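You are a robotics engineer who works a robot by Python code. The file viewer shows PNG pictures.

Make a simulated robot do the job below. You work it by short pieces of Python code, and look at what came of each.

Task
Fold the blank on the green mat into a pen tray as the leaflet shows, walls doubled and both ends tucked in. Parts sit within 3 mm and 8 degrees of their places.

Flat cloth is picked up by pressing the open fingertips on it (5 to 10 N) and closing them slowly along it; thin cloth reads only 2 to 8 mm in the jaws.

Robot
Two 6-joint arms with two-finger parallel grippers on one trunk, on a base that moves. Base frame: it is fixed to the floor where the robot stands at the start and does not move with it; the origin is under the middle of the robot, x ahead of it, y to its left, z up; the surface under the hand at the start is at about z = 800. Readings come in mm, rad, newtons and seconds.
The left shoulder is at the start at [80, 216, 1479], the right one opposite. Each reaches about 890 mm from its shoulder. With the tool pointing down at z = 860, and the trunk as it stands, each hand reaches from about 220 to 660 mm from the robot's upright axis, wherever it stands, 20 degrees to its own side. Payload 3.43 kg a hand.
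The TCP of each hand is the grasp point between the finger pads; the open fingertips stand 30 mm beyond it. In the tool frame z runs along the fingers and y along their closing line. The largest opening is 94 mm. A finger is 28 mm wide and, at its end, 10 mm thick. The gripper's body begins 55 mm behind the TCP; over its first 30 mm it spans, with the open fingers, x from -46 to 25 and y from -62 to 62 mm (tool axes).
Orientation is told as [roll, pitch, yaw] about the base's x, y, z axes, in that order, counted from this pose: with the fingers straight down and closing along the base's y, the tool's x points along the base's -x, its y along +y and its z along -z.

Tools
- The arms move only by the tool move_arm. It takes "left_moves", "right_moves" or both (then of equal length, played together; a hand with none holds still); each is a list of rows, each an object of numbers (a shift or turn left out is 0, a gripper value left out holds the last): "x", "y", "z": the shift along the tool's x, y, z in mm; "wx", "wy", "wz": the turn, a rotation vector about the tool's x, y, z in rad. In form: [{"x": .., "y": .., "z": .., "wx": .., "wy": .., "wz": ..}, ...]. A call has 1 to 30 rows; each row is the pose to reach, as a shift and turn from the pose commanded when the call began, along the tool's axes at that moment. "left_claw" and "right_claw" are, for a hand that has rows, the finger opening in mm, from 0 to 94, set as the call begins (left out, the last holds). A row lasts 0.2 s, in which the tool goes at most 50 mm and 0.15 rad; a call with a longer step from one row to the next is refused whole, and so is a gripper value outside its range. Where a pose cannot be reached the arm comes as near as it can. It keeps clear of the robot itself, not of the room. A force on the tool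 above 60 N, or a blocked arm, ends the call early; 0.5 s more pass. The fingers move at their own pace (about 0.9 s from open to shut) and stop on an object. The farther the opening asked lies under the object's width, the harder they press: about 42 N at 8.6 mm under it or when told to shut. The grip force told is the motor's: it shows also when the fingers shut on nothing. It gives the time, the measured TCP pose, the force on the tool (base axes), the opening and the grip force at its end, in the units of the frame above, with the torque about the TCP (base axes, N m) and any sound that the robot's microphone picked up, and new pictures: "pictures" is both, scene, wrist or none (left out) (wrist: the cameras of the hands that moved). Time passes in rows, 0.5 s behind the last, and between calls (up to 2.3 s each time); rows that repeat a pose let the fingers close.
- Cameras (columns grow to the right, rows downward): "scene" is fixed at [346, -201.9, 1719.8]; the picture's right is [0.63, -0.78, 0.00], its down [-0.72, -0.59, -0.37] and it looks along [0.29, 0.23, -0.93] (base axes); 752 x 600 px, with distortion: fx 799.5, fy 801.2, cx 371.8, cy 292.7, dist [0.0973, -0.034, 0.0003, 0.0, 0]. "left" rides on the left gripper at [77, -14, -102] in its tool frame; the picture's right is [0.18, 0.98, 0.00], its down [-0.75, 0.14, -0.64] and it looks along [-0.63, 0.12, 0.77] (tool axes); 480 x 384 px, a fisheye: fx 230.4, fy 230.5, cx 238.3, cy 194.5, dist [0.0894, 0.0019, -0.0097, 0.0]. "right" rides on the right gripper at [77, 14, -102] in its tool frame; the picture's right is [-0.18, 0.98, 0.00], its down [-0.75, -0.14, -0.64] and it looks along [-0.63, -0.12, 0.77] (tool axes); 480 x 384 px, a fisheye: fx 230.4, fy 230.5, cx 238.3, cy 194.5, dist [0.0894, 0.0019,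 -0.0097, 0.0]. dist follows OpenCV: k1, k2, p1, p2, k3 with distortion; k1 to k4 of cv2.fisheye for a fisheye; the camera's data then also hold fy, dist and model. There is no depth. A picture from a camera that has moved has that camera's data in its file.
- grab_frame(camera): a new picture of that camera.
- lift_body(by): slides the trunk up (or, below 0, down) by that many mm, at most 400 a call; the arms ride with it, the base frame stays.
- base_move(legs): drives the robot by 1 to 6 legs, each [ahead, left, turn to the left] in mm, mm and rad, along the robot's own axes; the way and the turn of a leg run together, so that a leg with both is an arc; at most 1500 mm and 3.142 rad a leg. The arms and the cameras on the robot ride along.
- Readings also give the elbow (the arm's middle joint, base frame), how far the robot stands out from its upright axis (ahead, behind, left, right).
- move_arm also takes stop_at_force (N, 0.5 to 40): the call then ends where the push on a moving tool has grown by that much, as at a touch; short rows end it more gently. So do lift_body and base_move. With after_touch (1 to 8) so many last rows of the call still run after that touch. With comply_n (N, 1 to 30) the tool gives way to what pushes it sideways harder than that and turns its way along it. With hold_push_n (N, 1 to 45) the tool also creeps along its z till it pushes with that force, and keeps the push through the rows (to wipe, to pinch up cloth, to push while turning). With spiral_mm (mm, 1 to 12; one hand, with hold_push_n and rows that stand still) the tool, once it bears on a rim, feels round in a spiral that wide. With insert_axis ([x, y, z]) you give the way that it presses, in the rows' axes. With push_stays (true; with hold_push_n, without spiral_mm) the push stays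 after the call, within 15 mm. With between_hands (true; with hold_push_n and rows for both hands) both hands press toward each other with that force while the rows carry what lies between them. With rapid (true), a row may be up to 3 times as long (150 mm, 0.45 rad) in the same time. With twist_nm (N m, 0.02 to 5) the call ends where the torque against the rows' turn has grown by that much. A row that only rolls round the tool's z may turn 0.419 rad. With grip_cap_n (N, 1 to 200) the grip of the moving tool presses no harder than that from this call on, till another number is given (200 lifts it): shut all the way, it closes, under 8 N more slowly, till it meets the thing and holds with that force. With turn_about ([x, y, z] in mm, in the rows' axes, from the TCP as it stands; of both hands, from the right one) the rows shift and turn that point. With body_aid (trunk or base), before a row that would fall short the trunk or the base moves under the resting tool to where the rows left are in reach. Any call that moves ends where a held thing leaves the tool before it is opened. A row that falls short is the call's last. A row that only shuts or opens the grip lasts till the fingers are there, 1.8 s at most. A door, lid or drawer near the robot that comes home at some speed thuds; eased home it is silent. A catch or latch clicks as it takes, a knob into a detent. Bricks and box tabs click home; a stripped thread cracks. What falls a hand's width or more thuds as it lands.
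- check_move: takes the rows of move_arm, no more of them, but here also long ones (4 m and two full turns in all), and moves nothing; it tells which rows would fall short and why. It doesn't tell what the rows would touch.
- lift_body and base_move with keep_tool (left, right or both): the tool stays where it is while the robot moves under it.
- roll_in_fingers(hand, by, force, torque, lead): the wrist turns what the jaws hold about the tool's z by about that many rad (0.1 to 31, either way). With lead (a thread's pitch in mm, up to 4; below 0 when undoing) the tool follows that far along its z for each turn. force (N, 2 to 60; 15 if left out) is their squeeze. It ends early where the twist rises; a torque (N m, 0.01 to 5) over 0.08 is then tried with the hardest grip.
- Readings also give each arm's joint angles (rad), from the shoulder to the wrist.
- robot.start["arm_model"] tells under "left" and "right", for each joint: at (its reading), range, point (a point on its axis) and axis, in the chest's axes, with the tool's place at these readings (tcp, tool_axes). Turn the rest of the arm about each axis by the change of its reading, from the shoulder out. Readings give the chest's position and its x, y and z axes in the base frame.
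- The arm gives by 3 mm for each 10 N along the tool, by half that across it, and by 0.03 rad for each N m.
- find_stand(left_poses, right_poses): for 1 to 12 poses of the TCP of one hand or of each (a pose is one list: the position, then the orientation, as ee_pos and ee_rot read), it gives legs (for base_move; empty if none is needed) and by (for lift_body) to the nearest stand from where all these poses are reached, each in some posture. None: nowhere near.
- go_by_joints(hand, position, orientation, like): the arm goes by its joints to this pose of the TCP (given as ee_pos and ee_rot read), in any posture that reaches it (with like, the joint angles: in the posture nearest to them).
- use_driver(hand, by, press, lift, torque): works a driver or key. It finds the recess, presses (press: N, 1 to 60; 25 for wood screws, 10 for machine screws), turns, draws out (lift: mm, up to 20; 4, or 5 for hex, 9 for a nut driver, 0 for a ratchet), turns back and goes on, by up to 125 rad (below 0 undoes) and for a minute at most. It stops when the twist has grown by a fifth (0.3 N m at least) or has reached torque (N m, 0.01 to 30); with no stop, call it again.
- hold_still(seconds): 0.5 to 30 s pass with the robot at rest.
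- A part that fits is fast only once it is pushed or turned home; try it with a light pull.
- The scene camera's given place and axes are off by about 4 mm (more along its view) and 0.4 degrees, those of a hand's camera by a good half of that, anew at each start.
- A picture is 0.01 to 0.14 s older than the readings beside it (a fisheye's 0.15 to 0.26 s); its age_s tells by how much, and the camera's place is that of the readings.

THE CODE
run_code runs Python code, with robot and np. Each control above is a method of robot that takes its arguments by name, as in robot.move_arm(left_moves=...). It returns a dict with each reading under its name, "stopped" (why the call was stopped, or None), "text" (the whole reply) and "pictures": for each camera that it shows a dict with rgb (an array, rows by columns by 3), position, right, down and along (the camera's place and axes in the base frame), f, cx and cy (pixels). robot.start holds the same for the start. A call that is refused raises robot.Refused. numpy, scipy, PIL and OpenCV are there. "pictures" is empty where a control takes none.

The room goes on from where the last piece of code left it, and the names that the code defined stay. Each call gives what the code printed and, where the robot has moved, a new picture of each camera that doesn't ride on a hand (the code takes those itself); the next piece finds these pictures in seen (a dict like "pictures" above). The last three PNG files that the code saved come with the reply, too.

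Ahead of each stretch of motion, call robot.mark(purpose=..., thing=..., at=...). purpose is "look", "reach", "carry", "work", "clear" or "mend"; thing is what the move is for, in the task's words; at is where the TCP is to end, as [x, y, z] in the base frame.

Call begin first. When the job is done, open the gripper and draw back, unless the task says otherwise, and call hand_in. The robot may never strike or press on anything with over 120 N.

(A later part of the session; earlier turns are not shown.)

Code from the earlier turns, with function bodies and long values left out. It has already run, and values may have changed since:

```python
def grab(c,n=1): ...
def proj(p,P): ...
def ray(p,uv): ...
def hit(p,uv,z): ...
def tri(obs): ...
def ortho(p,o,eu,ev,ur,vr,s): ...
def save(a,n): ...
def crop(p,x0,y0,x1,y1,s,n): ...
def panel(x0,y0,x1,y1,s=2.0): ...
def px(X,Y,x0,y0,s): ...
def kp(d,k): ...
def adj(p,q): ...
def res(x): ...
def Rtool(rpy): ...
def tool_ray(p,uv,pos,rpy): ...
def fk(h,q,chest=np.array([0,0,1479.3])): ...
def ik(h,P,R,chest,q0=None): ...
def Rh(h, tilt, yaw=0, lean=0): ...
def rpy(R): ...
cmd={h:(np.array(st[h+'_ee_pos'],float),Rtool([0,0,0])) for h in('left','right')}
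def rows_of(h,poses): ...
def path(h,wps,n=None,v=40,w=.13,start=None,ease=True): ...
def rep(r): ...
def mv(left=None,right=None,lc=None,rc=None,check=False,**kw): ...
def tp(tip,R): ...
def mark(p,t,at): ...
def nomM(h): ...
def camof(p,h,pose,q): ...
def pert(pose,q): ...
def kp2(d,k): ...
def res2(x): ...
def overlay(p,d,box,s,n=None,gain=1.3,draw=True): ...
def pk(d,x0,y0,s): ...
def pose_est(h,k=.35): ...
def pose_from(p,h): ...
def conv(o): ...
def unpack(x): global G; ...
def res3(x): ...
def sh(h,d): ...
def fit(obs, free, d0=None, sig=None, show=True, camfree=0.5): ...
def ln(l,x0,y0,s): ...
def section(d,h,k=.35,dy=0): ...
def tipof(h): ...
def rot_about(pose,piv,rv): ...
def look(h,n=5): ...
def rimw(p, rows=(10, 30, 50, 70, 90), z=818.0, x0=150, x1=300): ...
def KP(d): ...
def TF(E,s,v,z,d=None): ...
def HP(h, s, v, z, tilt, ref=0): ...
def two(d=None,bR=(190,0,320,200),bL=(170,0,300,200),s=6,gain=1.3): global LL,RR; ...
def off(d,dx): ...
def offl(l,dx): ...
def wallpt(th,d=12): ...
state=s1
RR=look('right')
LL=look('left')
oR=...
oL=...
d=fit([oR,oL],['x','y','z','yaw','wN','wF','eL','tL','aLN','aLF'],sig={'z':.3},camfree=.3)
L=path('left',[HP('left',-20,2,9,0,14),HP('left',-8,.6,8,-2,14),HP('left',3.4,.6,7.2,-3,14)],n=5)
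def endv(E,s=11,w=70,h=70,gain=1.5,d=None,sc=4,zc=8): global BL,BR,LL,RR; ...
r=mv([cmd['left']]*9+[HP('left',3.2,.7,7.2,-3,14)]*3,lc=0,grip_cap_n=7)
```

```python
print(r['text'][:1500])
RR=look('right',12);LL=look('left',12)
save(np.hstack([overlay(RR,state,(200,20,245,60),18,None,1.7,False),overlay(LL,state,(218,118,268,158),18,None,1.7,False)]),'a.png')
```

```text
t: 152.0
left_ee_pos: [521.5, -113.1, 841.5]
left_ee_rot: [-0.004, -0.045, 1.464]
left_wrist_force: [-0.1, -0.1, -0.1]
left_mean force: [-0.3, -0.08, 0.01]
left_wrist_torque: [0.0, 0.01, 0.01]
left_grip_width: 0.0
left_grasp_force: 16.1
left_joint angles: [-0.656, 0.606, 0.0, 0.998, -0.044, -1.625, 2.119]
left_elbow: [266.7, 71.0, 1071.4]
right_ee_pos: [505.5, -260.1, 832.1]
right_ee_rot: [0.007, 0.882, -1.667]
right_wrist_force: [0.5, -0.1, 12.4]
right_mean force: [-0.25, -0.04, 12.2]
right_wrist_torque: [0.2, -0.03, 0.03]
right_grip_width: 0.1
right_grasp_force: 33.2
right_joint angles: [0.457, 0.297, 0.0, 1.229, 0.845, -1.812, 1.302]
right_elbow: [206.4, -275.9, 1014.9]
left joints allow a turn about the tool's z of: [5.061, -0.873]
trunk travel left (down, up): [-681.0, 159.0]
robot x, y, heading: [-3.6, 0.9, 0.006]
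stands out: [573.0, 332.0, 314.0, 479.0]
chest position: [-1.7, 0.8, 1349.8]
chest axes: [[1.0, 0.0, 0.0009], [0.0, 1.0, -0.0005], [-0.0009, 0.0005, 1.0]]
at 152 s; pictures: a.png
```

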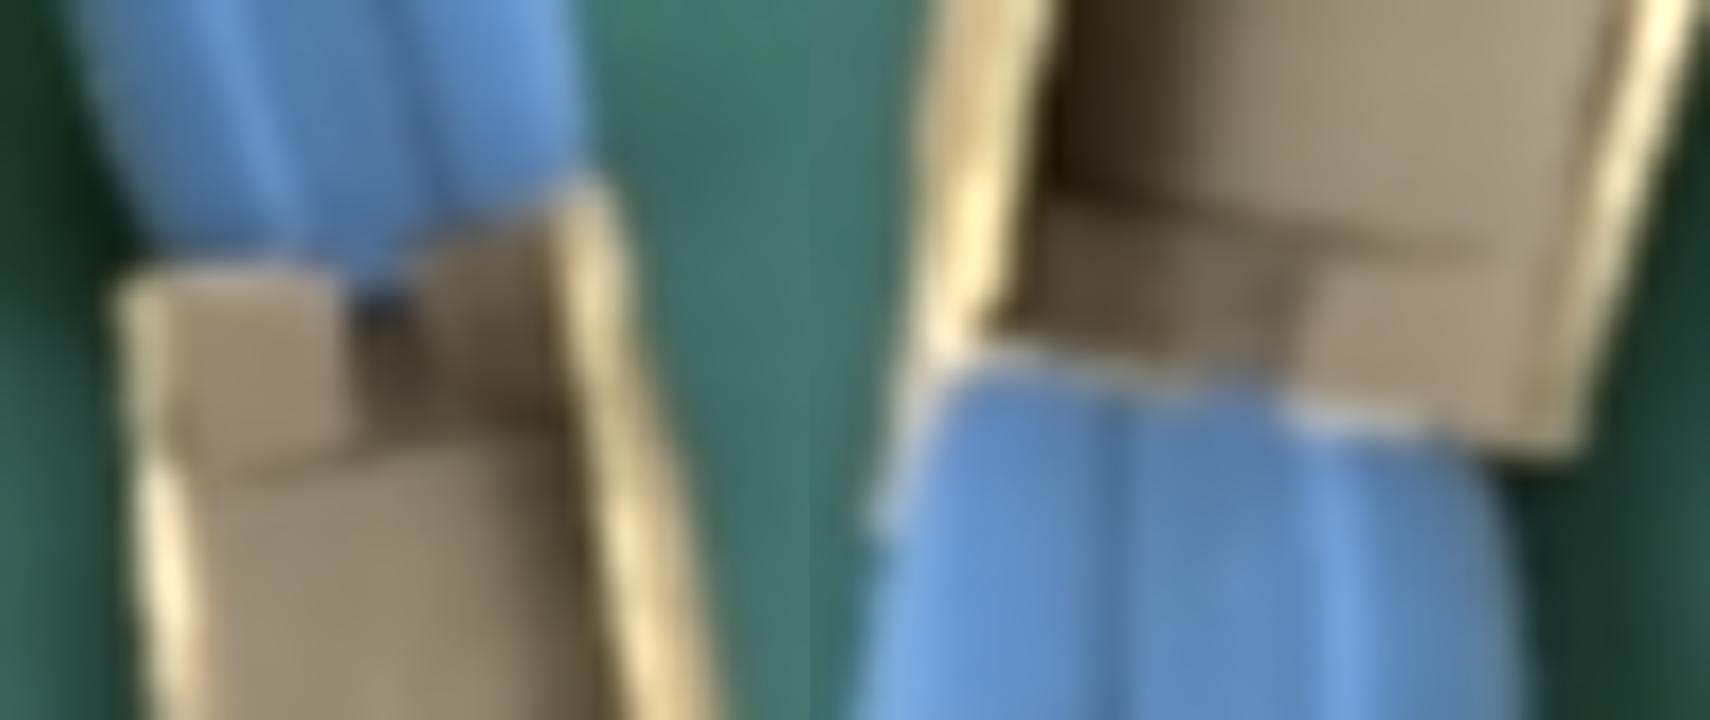

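```python
L=path('left',[HP('left',.2,.3,7.5,0,14)],n=3,ease=False)
r=mv(L+[L[-1]]*2)
RR=look('right',8);LL=look('left',8)
save(np.hstack([overlay(RR,state,(200,20,245,60),18,None,1.7,False),overlay(LL,state,(218,118,268,158),18,None,1.7,False)]),'a.png')
```

```text
t 153.1 stopped None chest z 1349.8 {'left_mean force': [0.4, -0.12, -0.05], 'right_mean force': [-0.02, -0.25, 12.13], "left joints allow a turn about the tool's z of": [5.061, -0.873]}
  left tip [ 520.65 -115.02  811.2 ] err [-0.89 -1.08  0.7 ] [-0.61 -0.28 -0.05] F [-0.5, 0.6, -0.8] T [0.04, 0.05, 0.01] w 0.0 g 15.6
  right tip [ 508.03 -237.07  813.03] err [-0.25 -1.12  3.09] [ 0.51 -0.31 -0.27] F [0.5, -0.5, 13.4] T [0.17, 0.01, -0.01] w 0.1 g 32.8
   ['left_mean force: [0.4, -0.12, -0.05]', 'right_mean force: [-0.02, -0.25, 12.13]', "left joints allow a turn about the tool's z of: [5.061, -0.873]"]
at 153 s; pictures: scene, a.png
```

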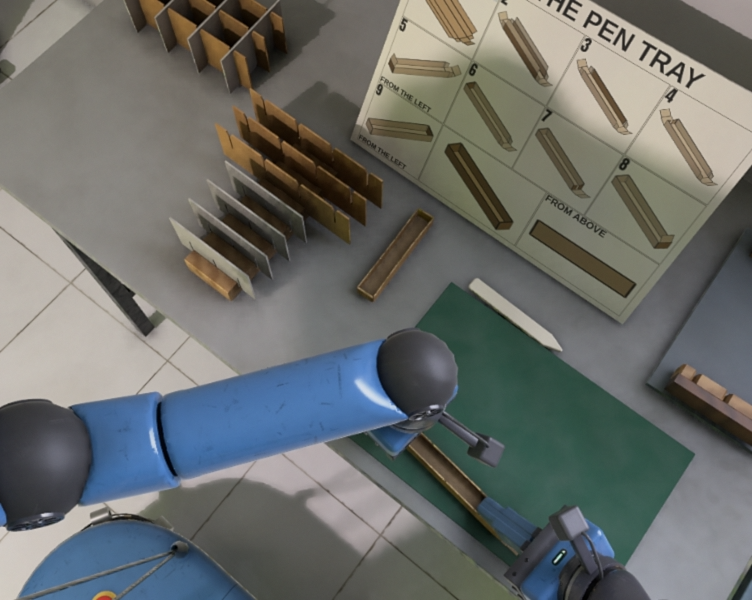

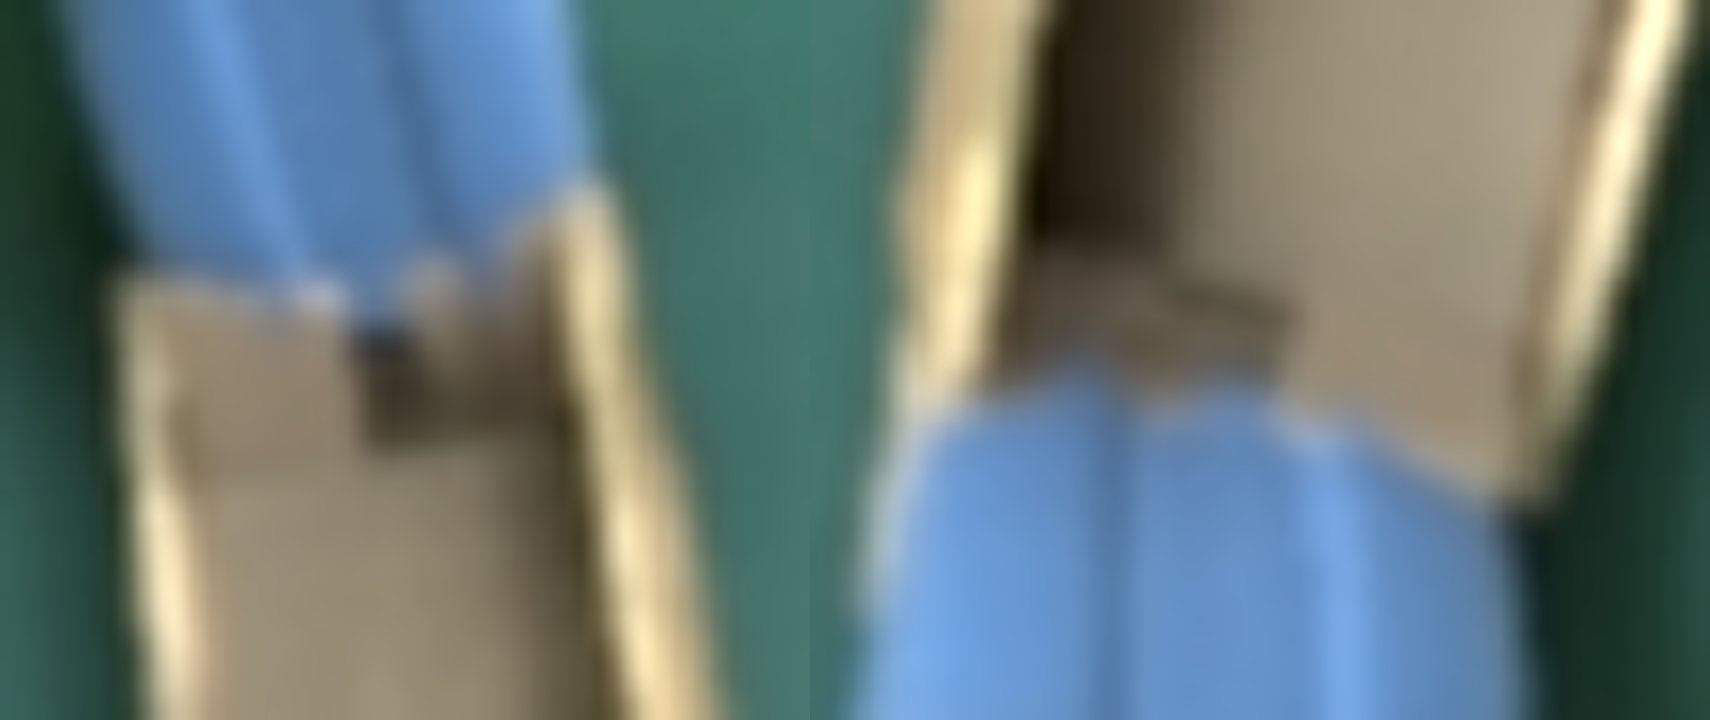

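```python
L=path('left',[HP('left',-2.4,.3,7.7,0,14)],n=3,ease=False)
r=mv(L+[L[-1]]*2)
def zz():
    global RR,LL
    RR=look('right',8);LL=look('left',8)
    save(np.hstack([overlay(RR,state,(200,20,245,60),18,None,1.7,False),overlay(LL,state,(218,118,268,158),18,None,1.7,False)]),'a.png')
zz()
```

```text
t 154.2 stopped None chest z 1349.8 {'left_mean force': [0.78, 1.85, 0.8], 'right_mean force': [0.09, 0.01, 12.55], "left joints allow a turn about the tool's z of": [5.061, -0.873]}
  left tip [ 520.13 -115.09  811.1 ] err [-1.11  1.3   0.4 ] [-0.37 -0.25  0.06] F [0.1, 2.7, 0.8] T [0.05, 0.02, 0.0] w 0.0 g 15.6
  right tip [ 507.93 -236.87  813.03] err [-0.35 -0.92  3.09] [ 0.51 -0.31 -0.27] F [-0.6, -0.6, 11.8] T [0.16, 0.03, 0.01] w 0.1 g 32.5
   ['left_mean force: [0.78, 1.85, 0.8]', 'right_mean force: [0.09, 0.01, 12.55]', "left joints allow a turn about the tool's z of: [5.061, -0.873]"]
at 154 s; pictures: scene, a.png
```

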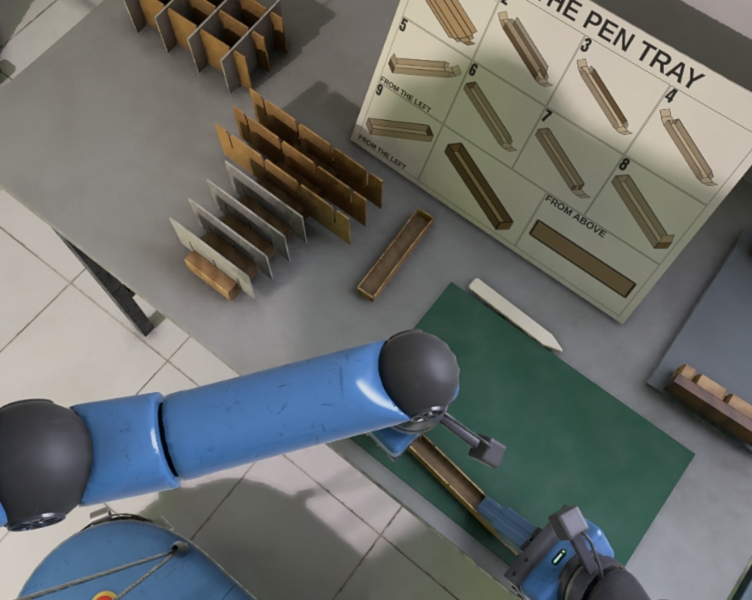

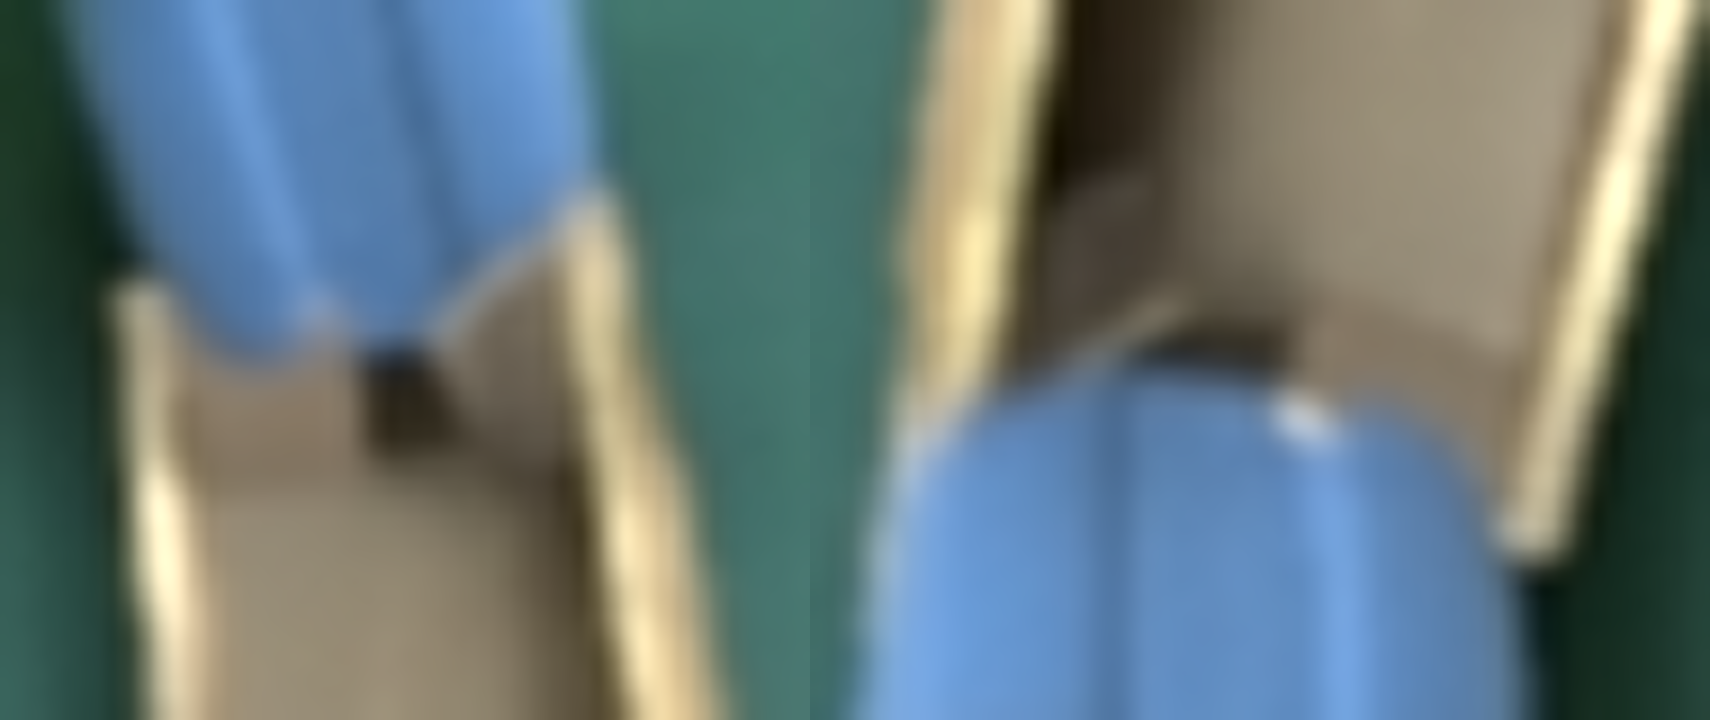

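```python
L=[HP('left',-2.4,-.6,7.7,0,14)]*3+path('left',[HP('left',2,0,7.7,0,14),HP('left',12,0,8,0,14)],n=3,start=HP('left',-2.4,-.6,7.7,0,14),ease=False)
r=mv(L+[L[-1]]*3)
state['wN']=state['wF']=96;state['aLN']=state['aLF']=90
endv('L',s=16,w=50,h=50)
```

```text
t 156.6 stopped None chest z 1349.8 {'left_mean force': [-0.06, 0.39, 0.35], 'right_mean force': [-0.24, 0.02, 12.51], "left joints allow a turn about the tool's z of": [5.061, -0.873]}
  left tip [ 522.72 -101.55  810.8 ] err [ 0.23  0.55 -0.2 ] [-0.49 -0.24  0.06] F [-0.7, 0.9, 0.5] T [0.02, -0.01, 0.01] w 0.0 g 15.8
  right tip [ 507.93 -237.07  813.03] err [-0.35 -1.12  3.09] [ 0.51 -0.31 -0.27] F [0.0, -0.3, 12.1] T [0.15, -0.03, 0.02] w 0.1 g 32.4
   ['left_mean force: [-0.06, 0.39, 0.35]', 'right_mean force: [-0.24, 0.02, 12.51]', "left joints allow a turn about the tool's z of: [5.061, -0.873]"]
(196, 7, 246, 57) (217, 102, 267, 152)
at 157 s; pictures: scene, a.png, b.png
```

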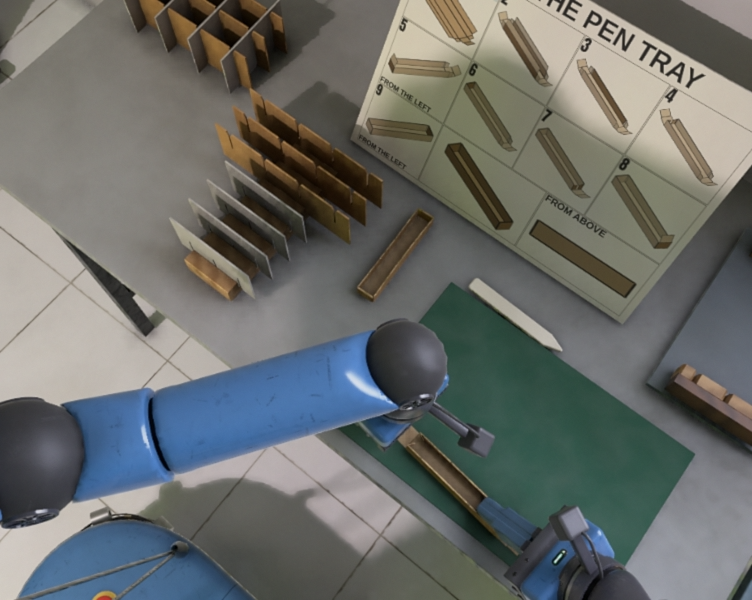

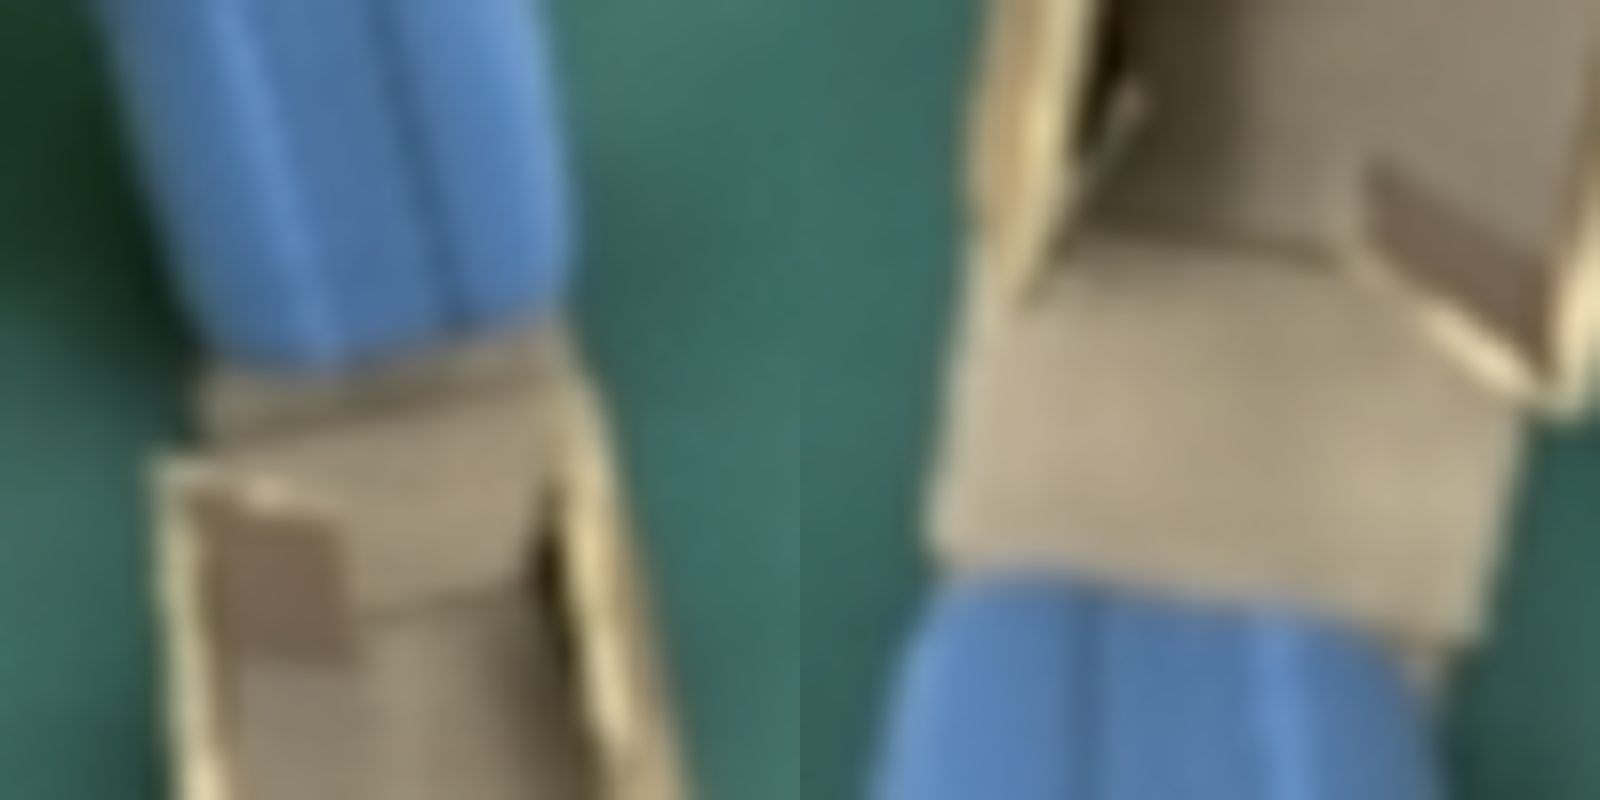

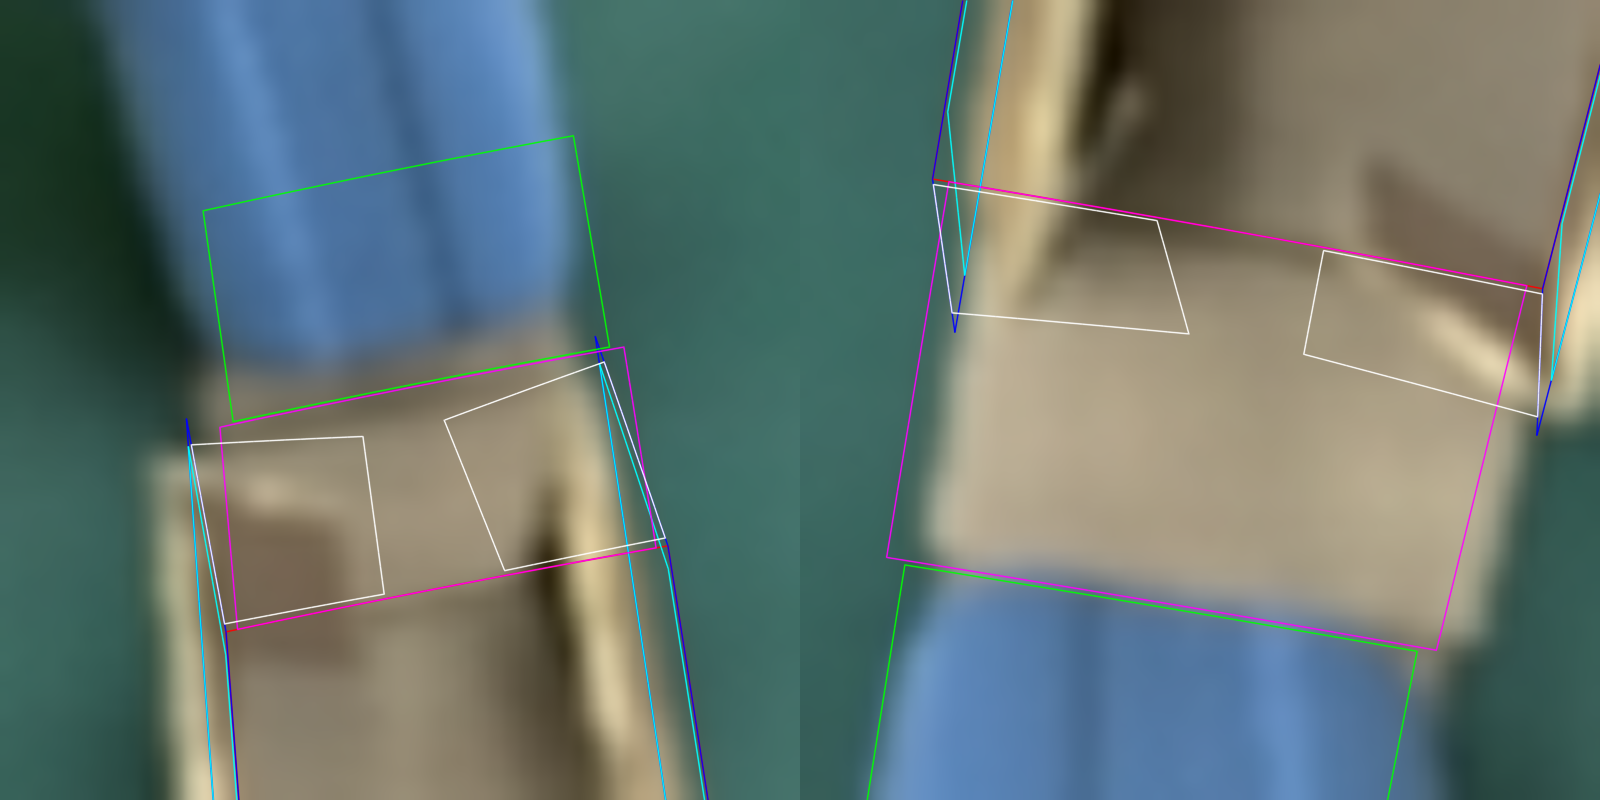

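```python
two(bR=(180,0,290,160),bL=(200,0,310,160),s=7,gain=1.5)
```

```text
at 157 s; pictures: a.png, b.png
```

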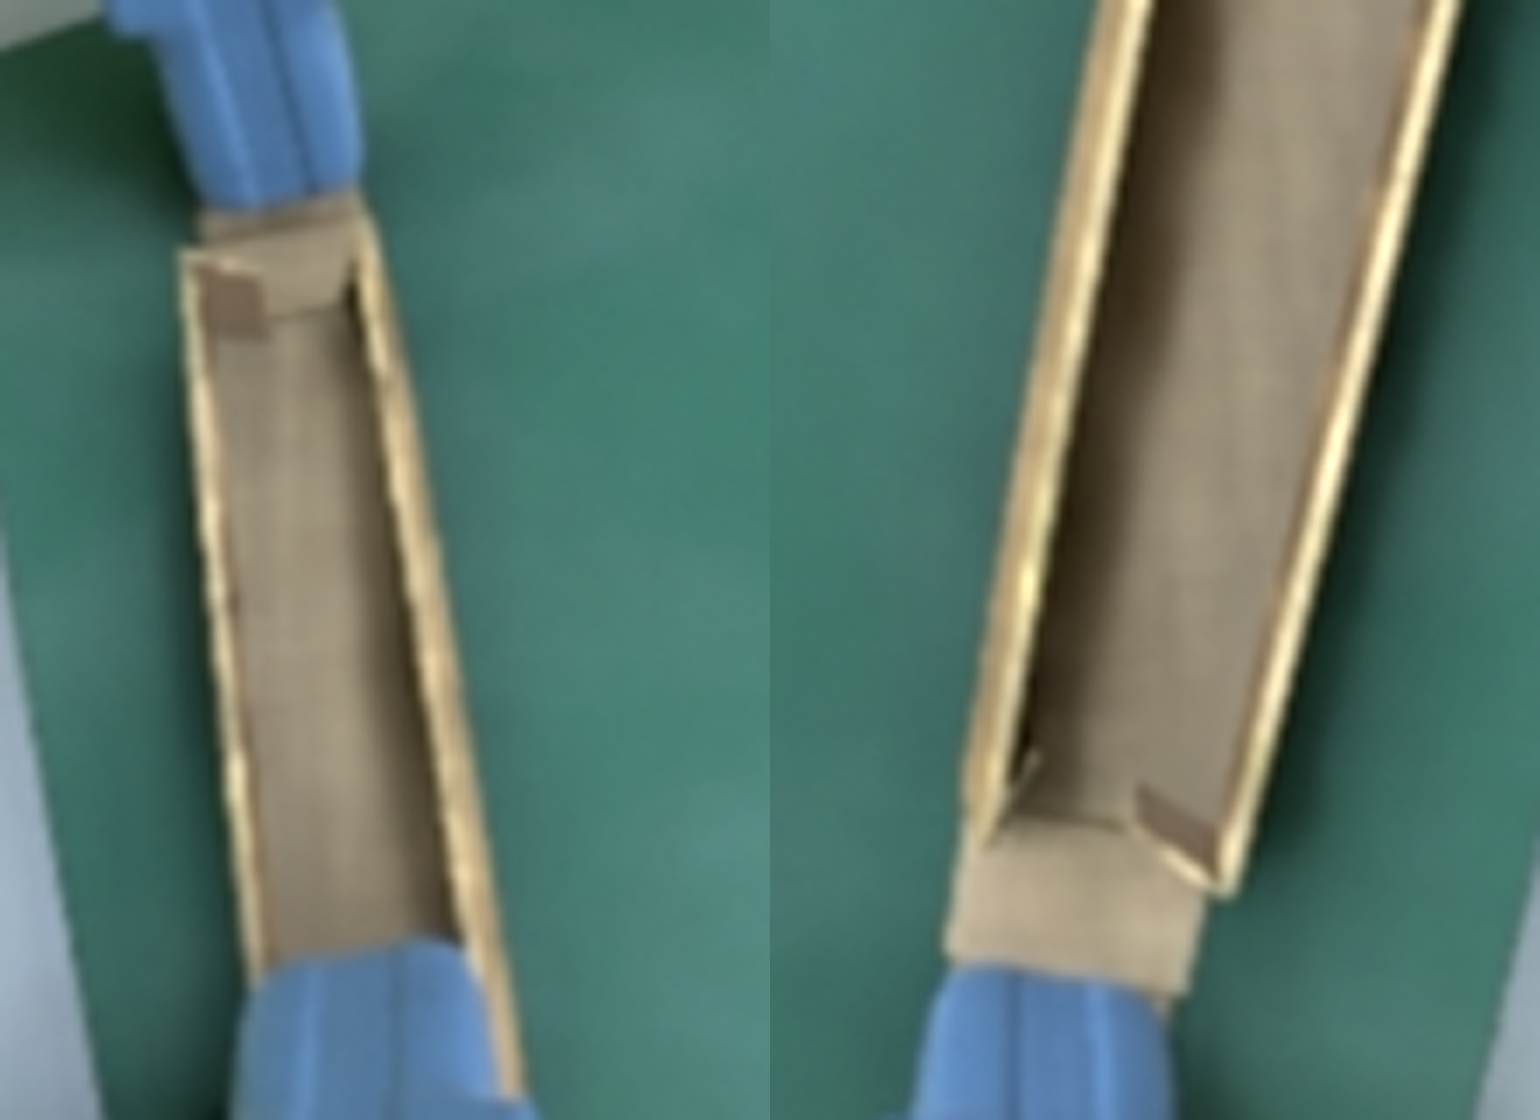

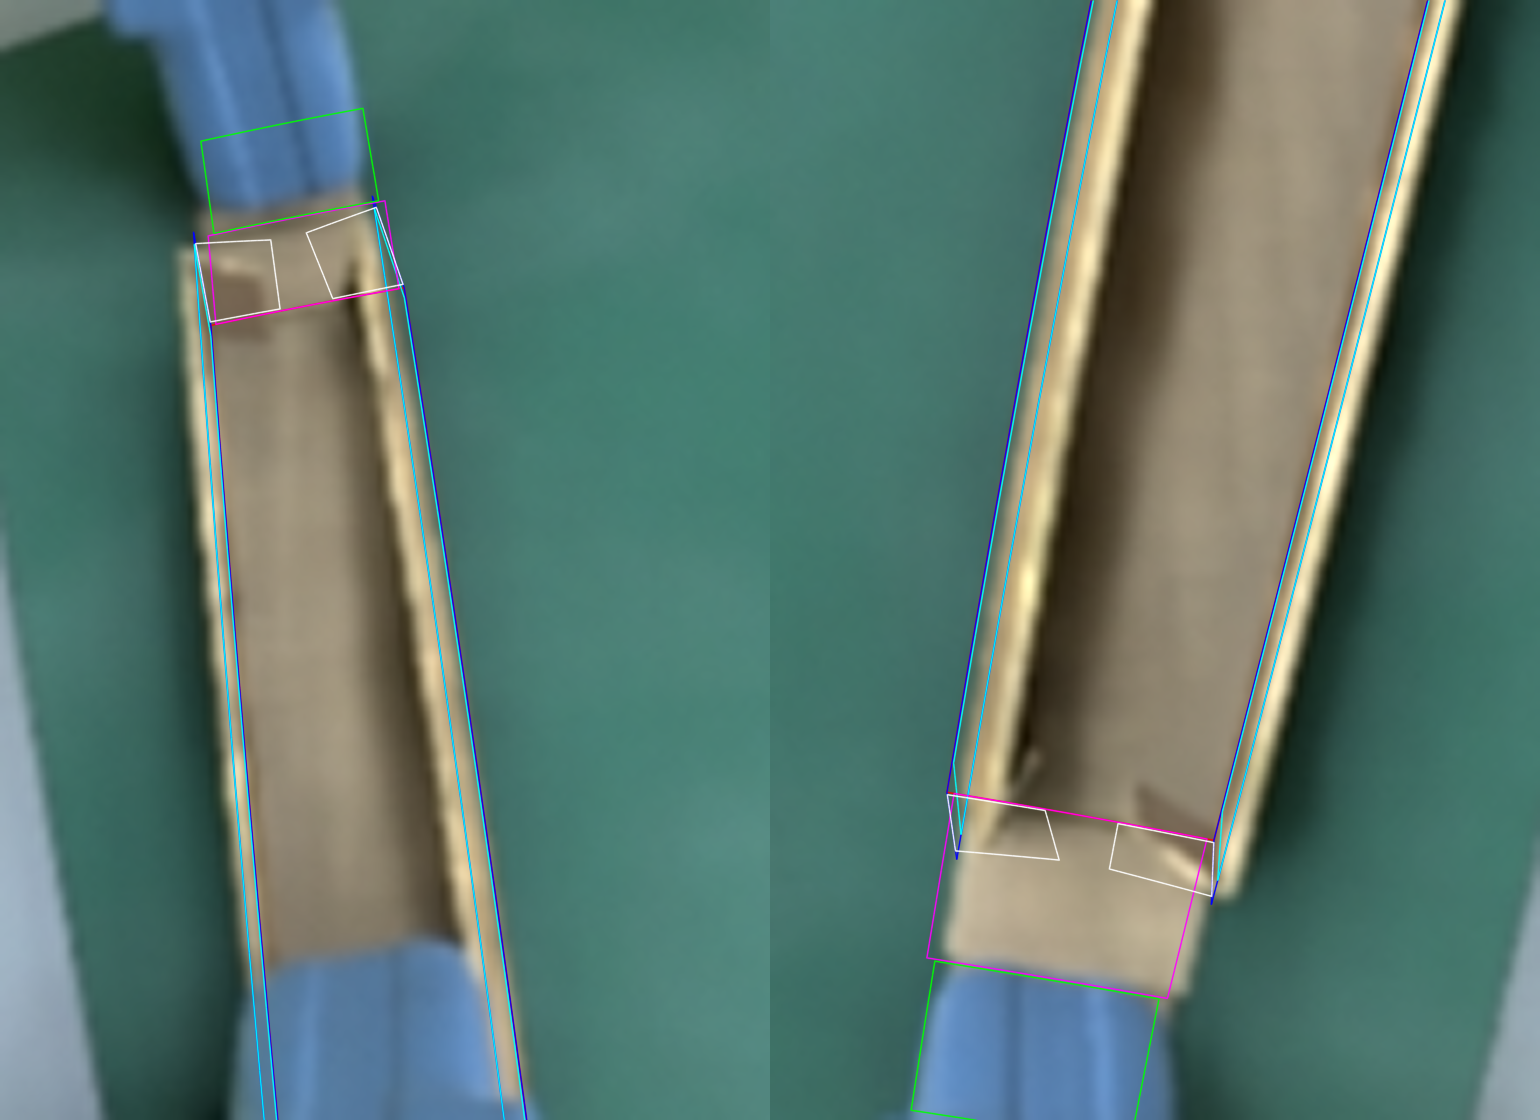

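```python
oR=(RR,pk({'aoLN':(340,510),'aiLN':(358,668),'eLN':(203,436)},196,7,16),
    ln([('eLN','eLF',(280,420),(520,370))],196,7,16)+ln([('mLN','mRN',(195,380),(208,520),(238,780)),('mLF','mRF',(380,365),(400,490),(448,790)),('fLF','fRF',(410,380),(440,550),(480,800))],180,0,7))
oL=(LL,pk(off({'eLN':(1482,640),'eLF':(920,550),'aoLN':(1345,255),'aiLN':(1372,150),'aoLF':(1135,90),'wLN':(1580,415)},800),217,102,16),
    ln(offl([('mLF','mRF',(1138,20),(1098,230),(1028,580),(997,775)),('mLN','mRN',(1447,20),(1330,480),(1255,780)),('fLF','fRF',(1093,20),(1025,400),(975,690))],770),200,0,7))
state['aLF']=160;state['aLN']=120
d=fit([oR,oL],['x','y','z','yaw','wN','wF','aLN','aLF'],sig={'z':.3},camfree=.3)
state.update(d)
save(np.hstack([overlay(RR,state,(196,12,246,62),16,None,1.5),overlay(LL,state,(220,95,270,145),16,None,1.5)]),'a.png')
def loc(P,E='L',d=None):
    d=d or state;o=TF(E,0,0,0,d);return np.array([(P-o)@(TF(E,*e,d)-o) for e in np.eye(3)]).round(1)
K=KP(state)
for k in ['aoLF','aiLF','aoLN','aiLN','wLF','wLN']:print(k,loc(K[k]))
```

```text
x=511.8(0.3) y=-195.4(0.3) z=802.7(0.3) yaw=-95.7(0.1) wN=95.6(0.6) wF=97.9(0.6) aLN=111.1(1.4) aLF=154.7(1.9) rms 0.98 [-0.01  0.13  0.05  0.02 -0.13 -0.18]
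aoLF [-8.   6.8 11.7]
aiLF [-8.   8.3  0.5]
aoLN [-3.2 -2.8 11.4]
aiLN [-3.2 -3.9  0.2]
wLF [ 0.  10.1 14.9]
wLN [ -0.  -10.7  14.9]
at 157 s; pictures: a.png
```

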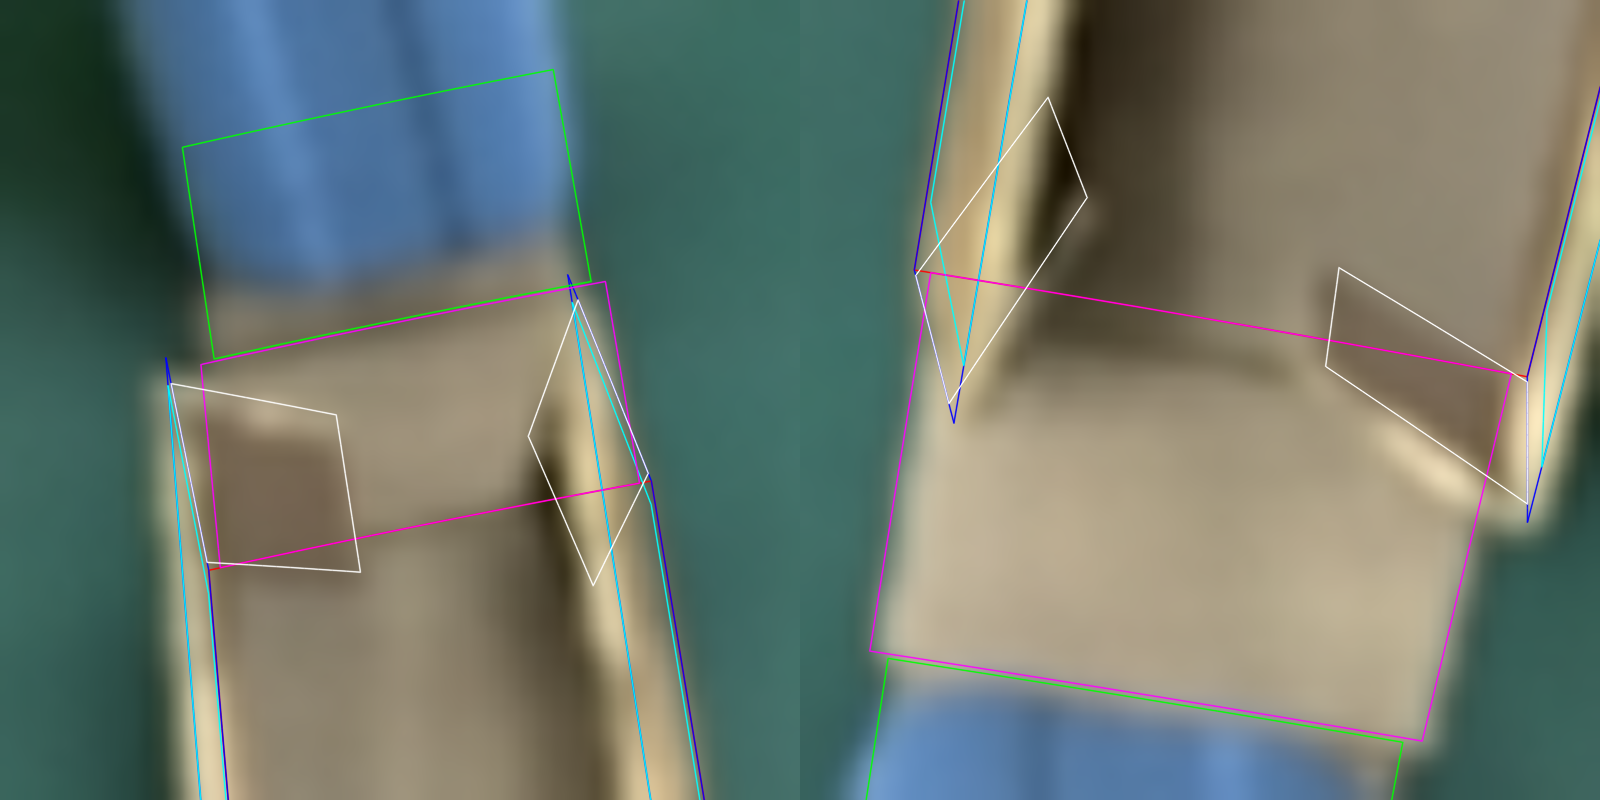

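```python
mark('mend','left ears',HP('left',-.6,14.2,7.5,0,-14)[0])
L=path('left',[HP('left',10,2,22,0,14),HP('left',-8,16,22,0,-14),HP('left',-12,16,18,0,-14),HP('left',-12,16.3,10,0,-14),HP('left',-11,19.3,7.5,0,-14)],n=9)
mv(L,check=True)
r=mv(L+[L[-1]]*2,lc=18,grip_cap_n=200)
endv('L',s=12,w=66,h=70,sc=-6)
```

```text
every row is in reach
t 158.9 stopped None chest z 1349.8 {'left_mean force': [0.33, -0.09, 0.21], 'right_mean force': [-0.02, -0.13, 11.83], "left joints allow a turn about the tool's z of": [5.061, -0.698]}
  left tip [ 534.05 -155.12  810.6 ] err [-1.25  0.79  0.1 ] [-0.6  -0.29  0.18] F [-0.2, 0.4, -0.8] T [0.02, -0.01, 0.0] w 18.2 g 0.0
  right tip [ 507.91 -236.91  813.1 ] err [-0.35 -1.02  3.09] [ 0.68 -0.29 -0.22] F [-0.1, 0.4, 11.6] T [0.17, -0.04, 0.03] w 0.1 g 32.4
   ['left_mean force: [0.33, -0.09, 0.21]', 'right_mean force: [-0.02, -0.13, 11.83]', "left joints allow a turn about the tool's z of: [5.061, -0.698]"]
(188, 7, 254, 77) (224, 149, 290, 219)
at 159 s; pictures: scene, a.png, b.png
```

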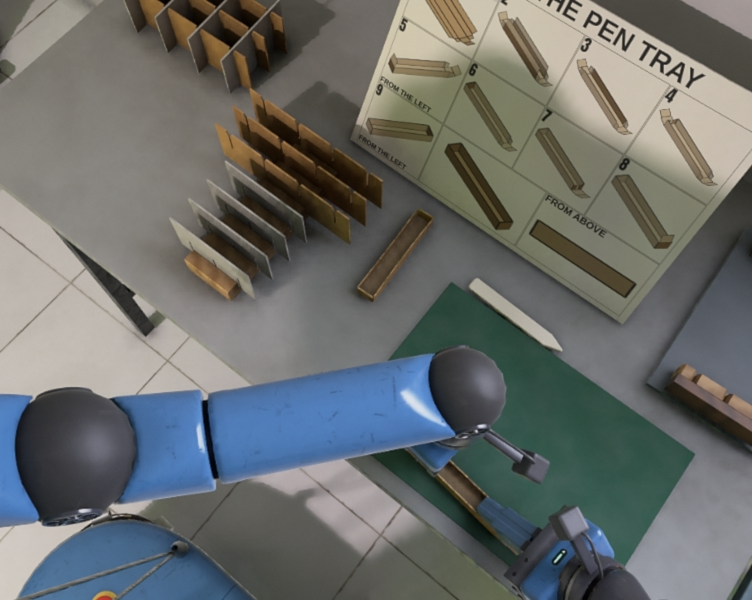

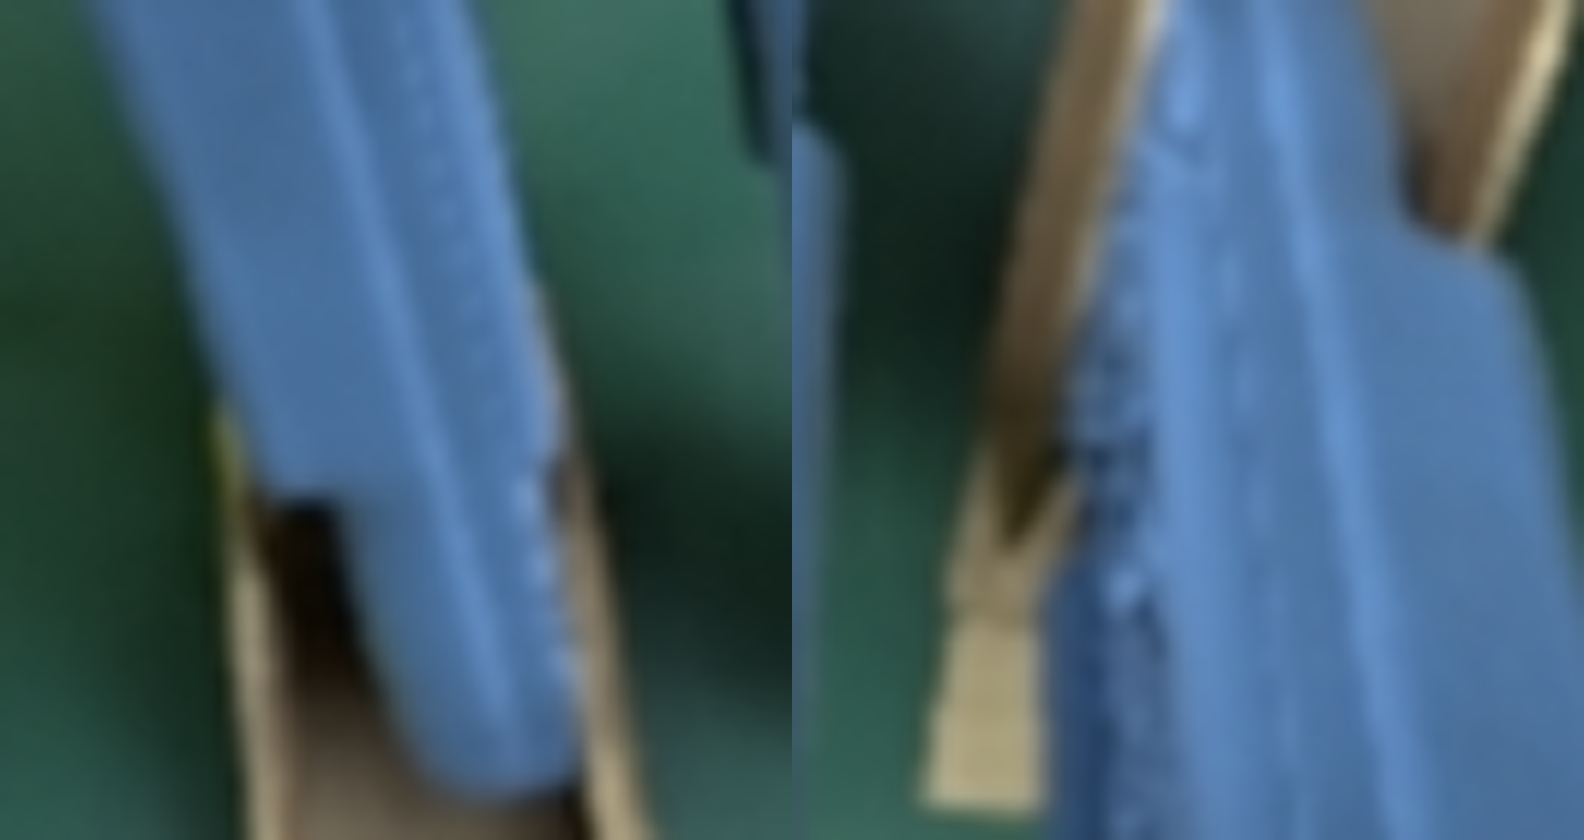

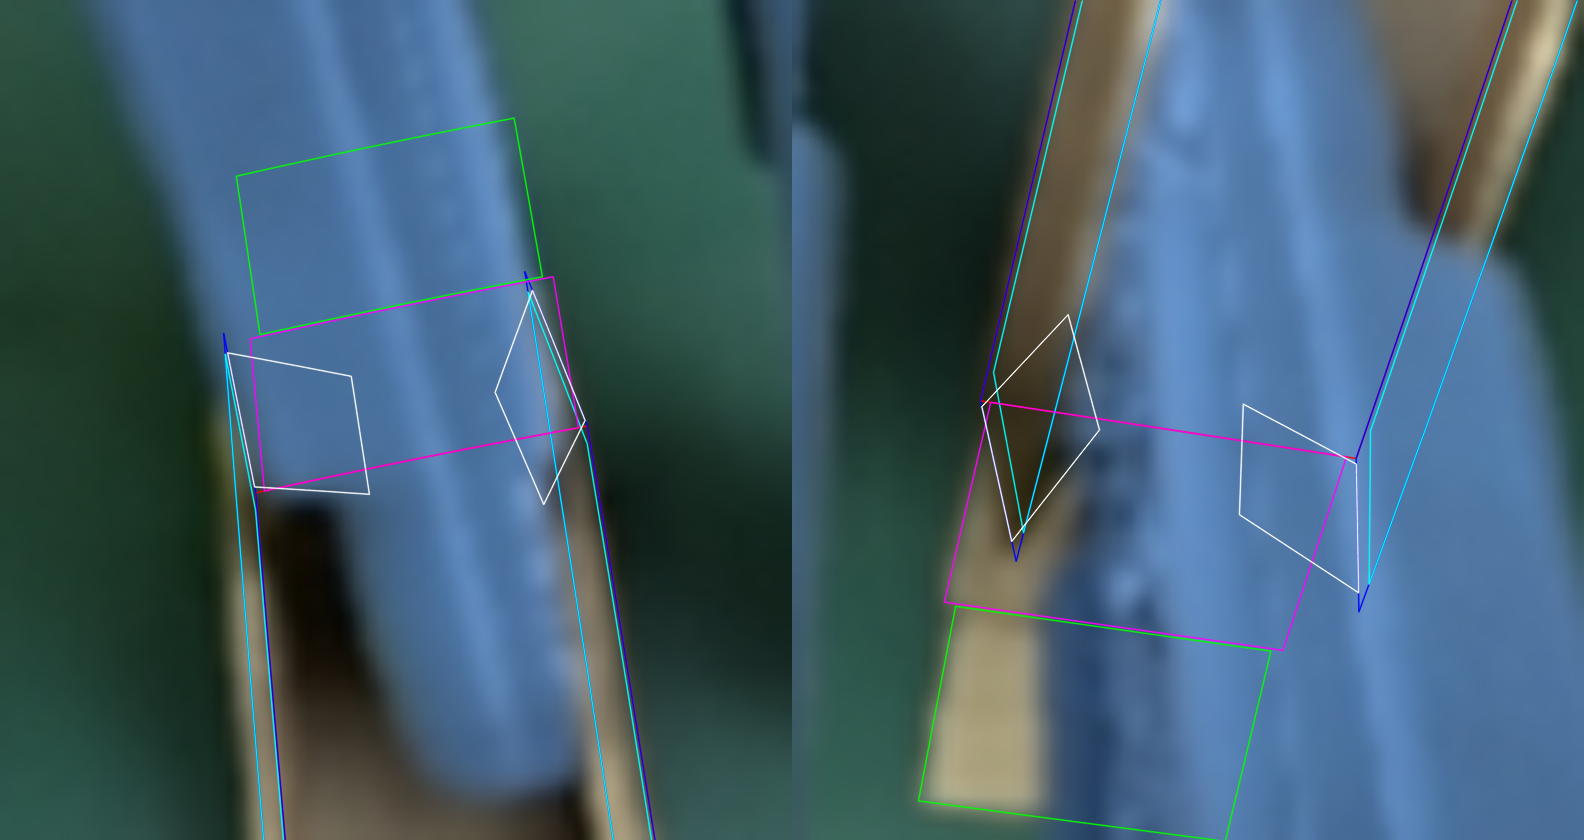

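```python
L=[HP('left',s,v,7.5,0,-14) for s,v in[(-9.3,19.7),(-7.8,19.6),(-6.7,18.6),(-5.6,17.6),(-4.4,16.6),(-3.2,15.8),(-1.4,15.1)]]
r=mv(L+[L[-1]]*2)
state['aLF']=95
endv('L',s=12,w=66,h=70,sc=-2)
```

```text
t 160.8 stopped None chest z 1349.8 {'left_mean force': [-0.1, -0.1, -0.29], 'right_mean force': [-0.24, -0.03, 12.63], "left joints allow a turn about the tool's z of": [5.061, -0.873]}
  left tip [ 530.95 -146.62  809.8 ] err [-1.13 -0.68 -0.7 ] [-0.6  -0.29  0.18] F [0.3, -0.1, 0.0] T [-0.02, -0.01, 0.0] w 18.2 g 0.0
  right tip [ 508.05 -237.07  813.03] err [-0.25 -1.12  3.09] [ 0.5  -0.38 -0.24] F [-0.3, 0.5, 12.7] T [0.18, 0.0, -0.04] w 0.1 g 32.7
   ['left_mean force: [-0.1, -0.1, -0.29]', 'right_mean force: [-0.24, -0.03, 12.63]', "left joints allow a turn about the tool's z of: [5.061, -0.873]"]
(187, 3, 253, 73) (220, 143, 286, 213)
at 161 s; pictures: scene, a.png, b.png
```

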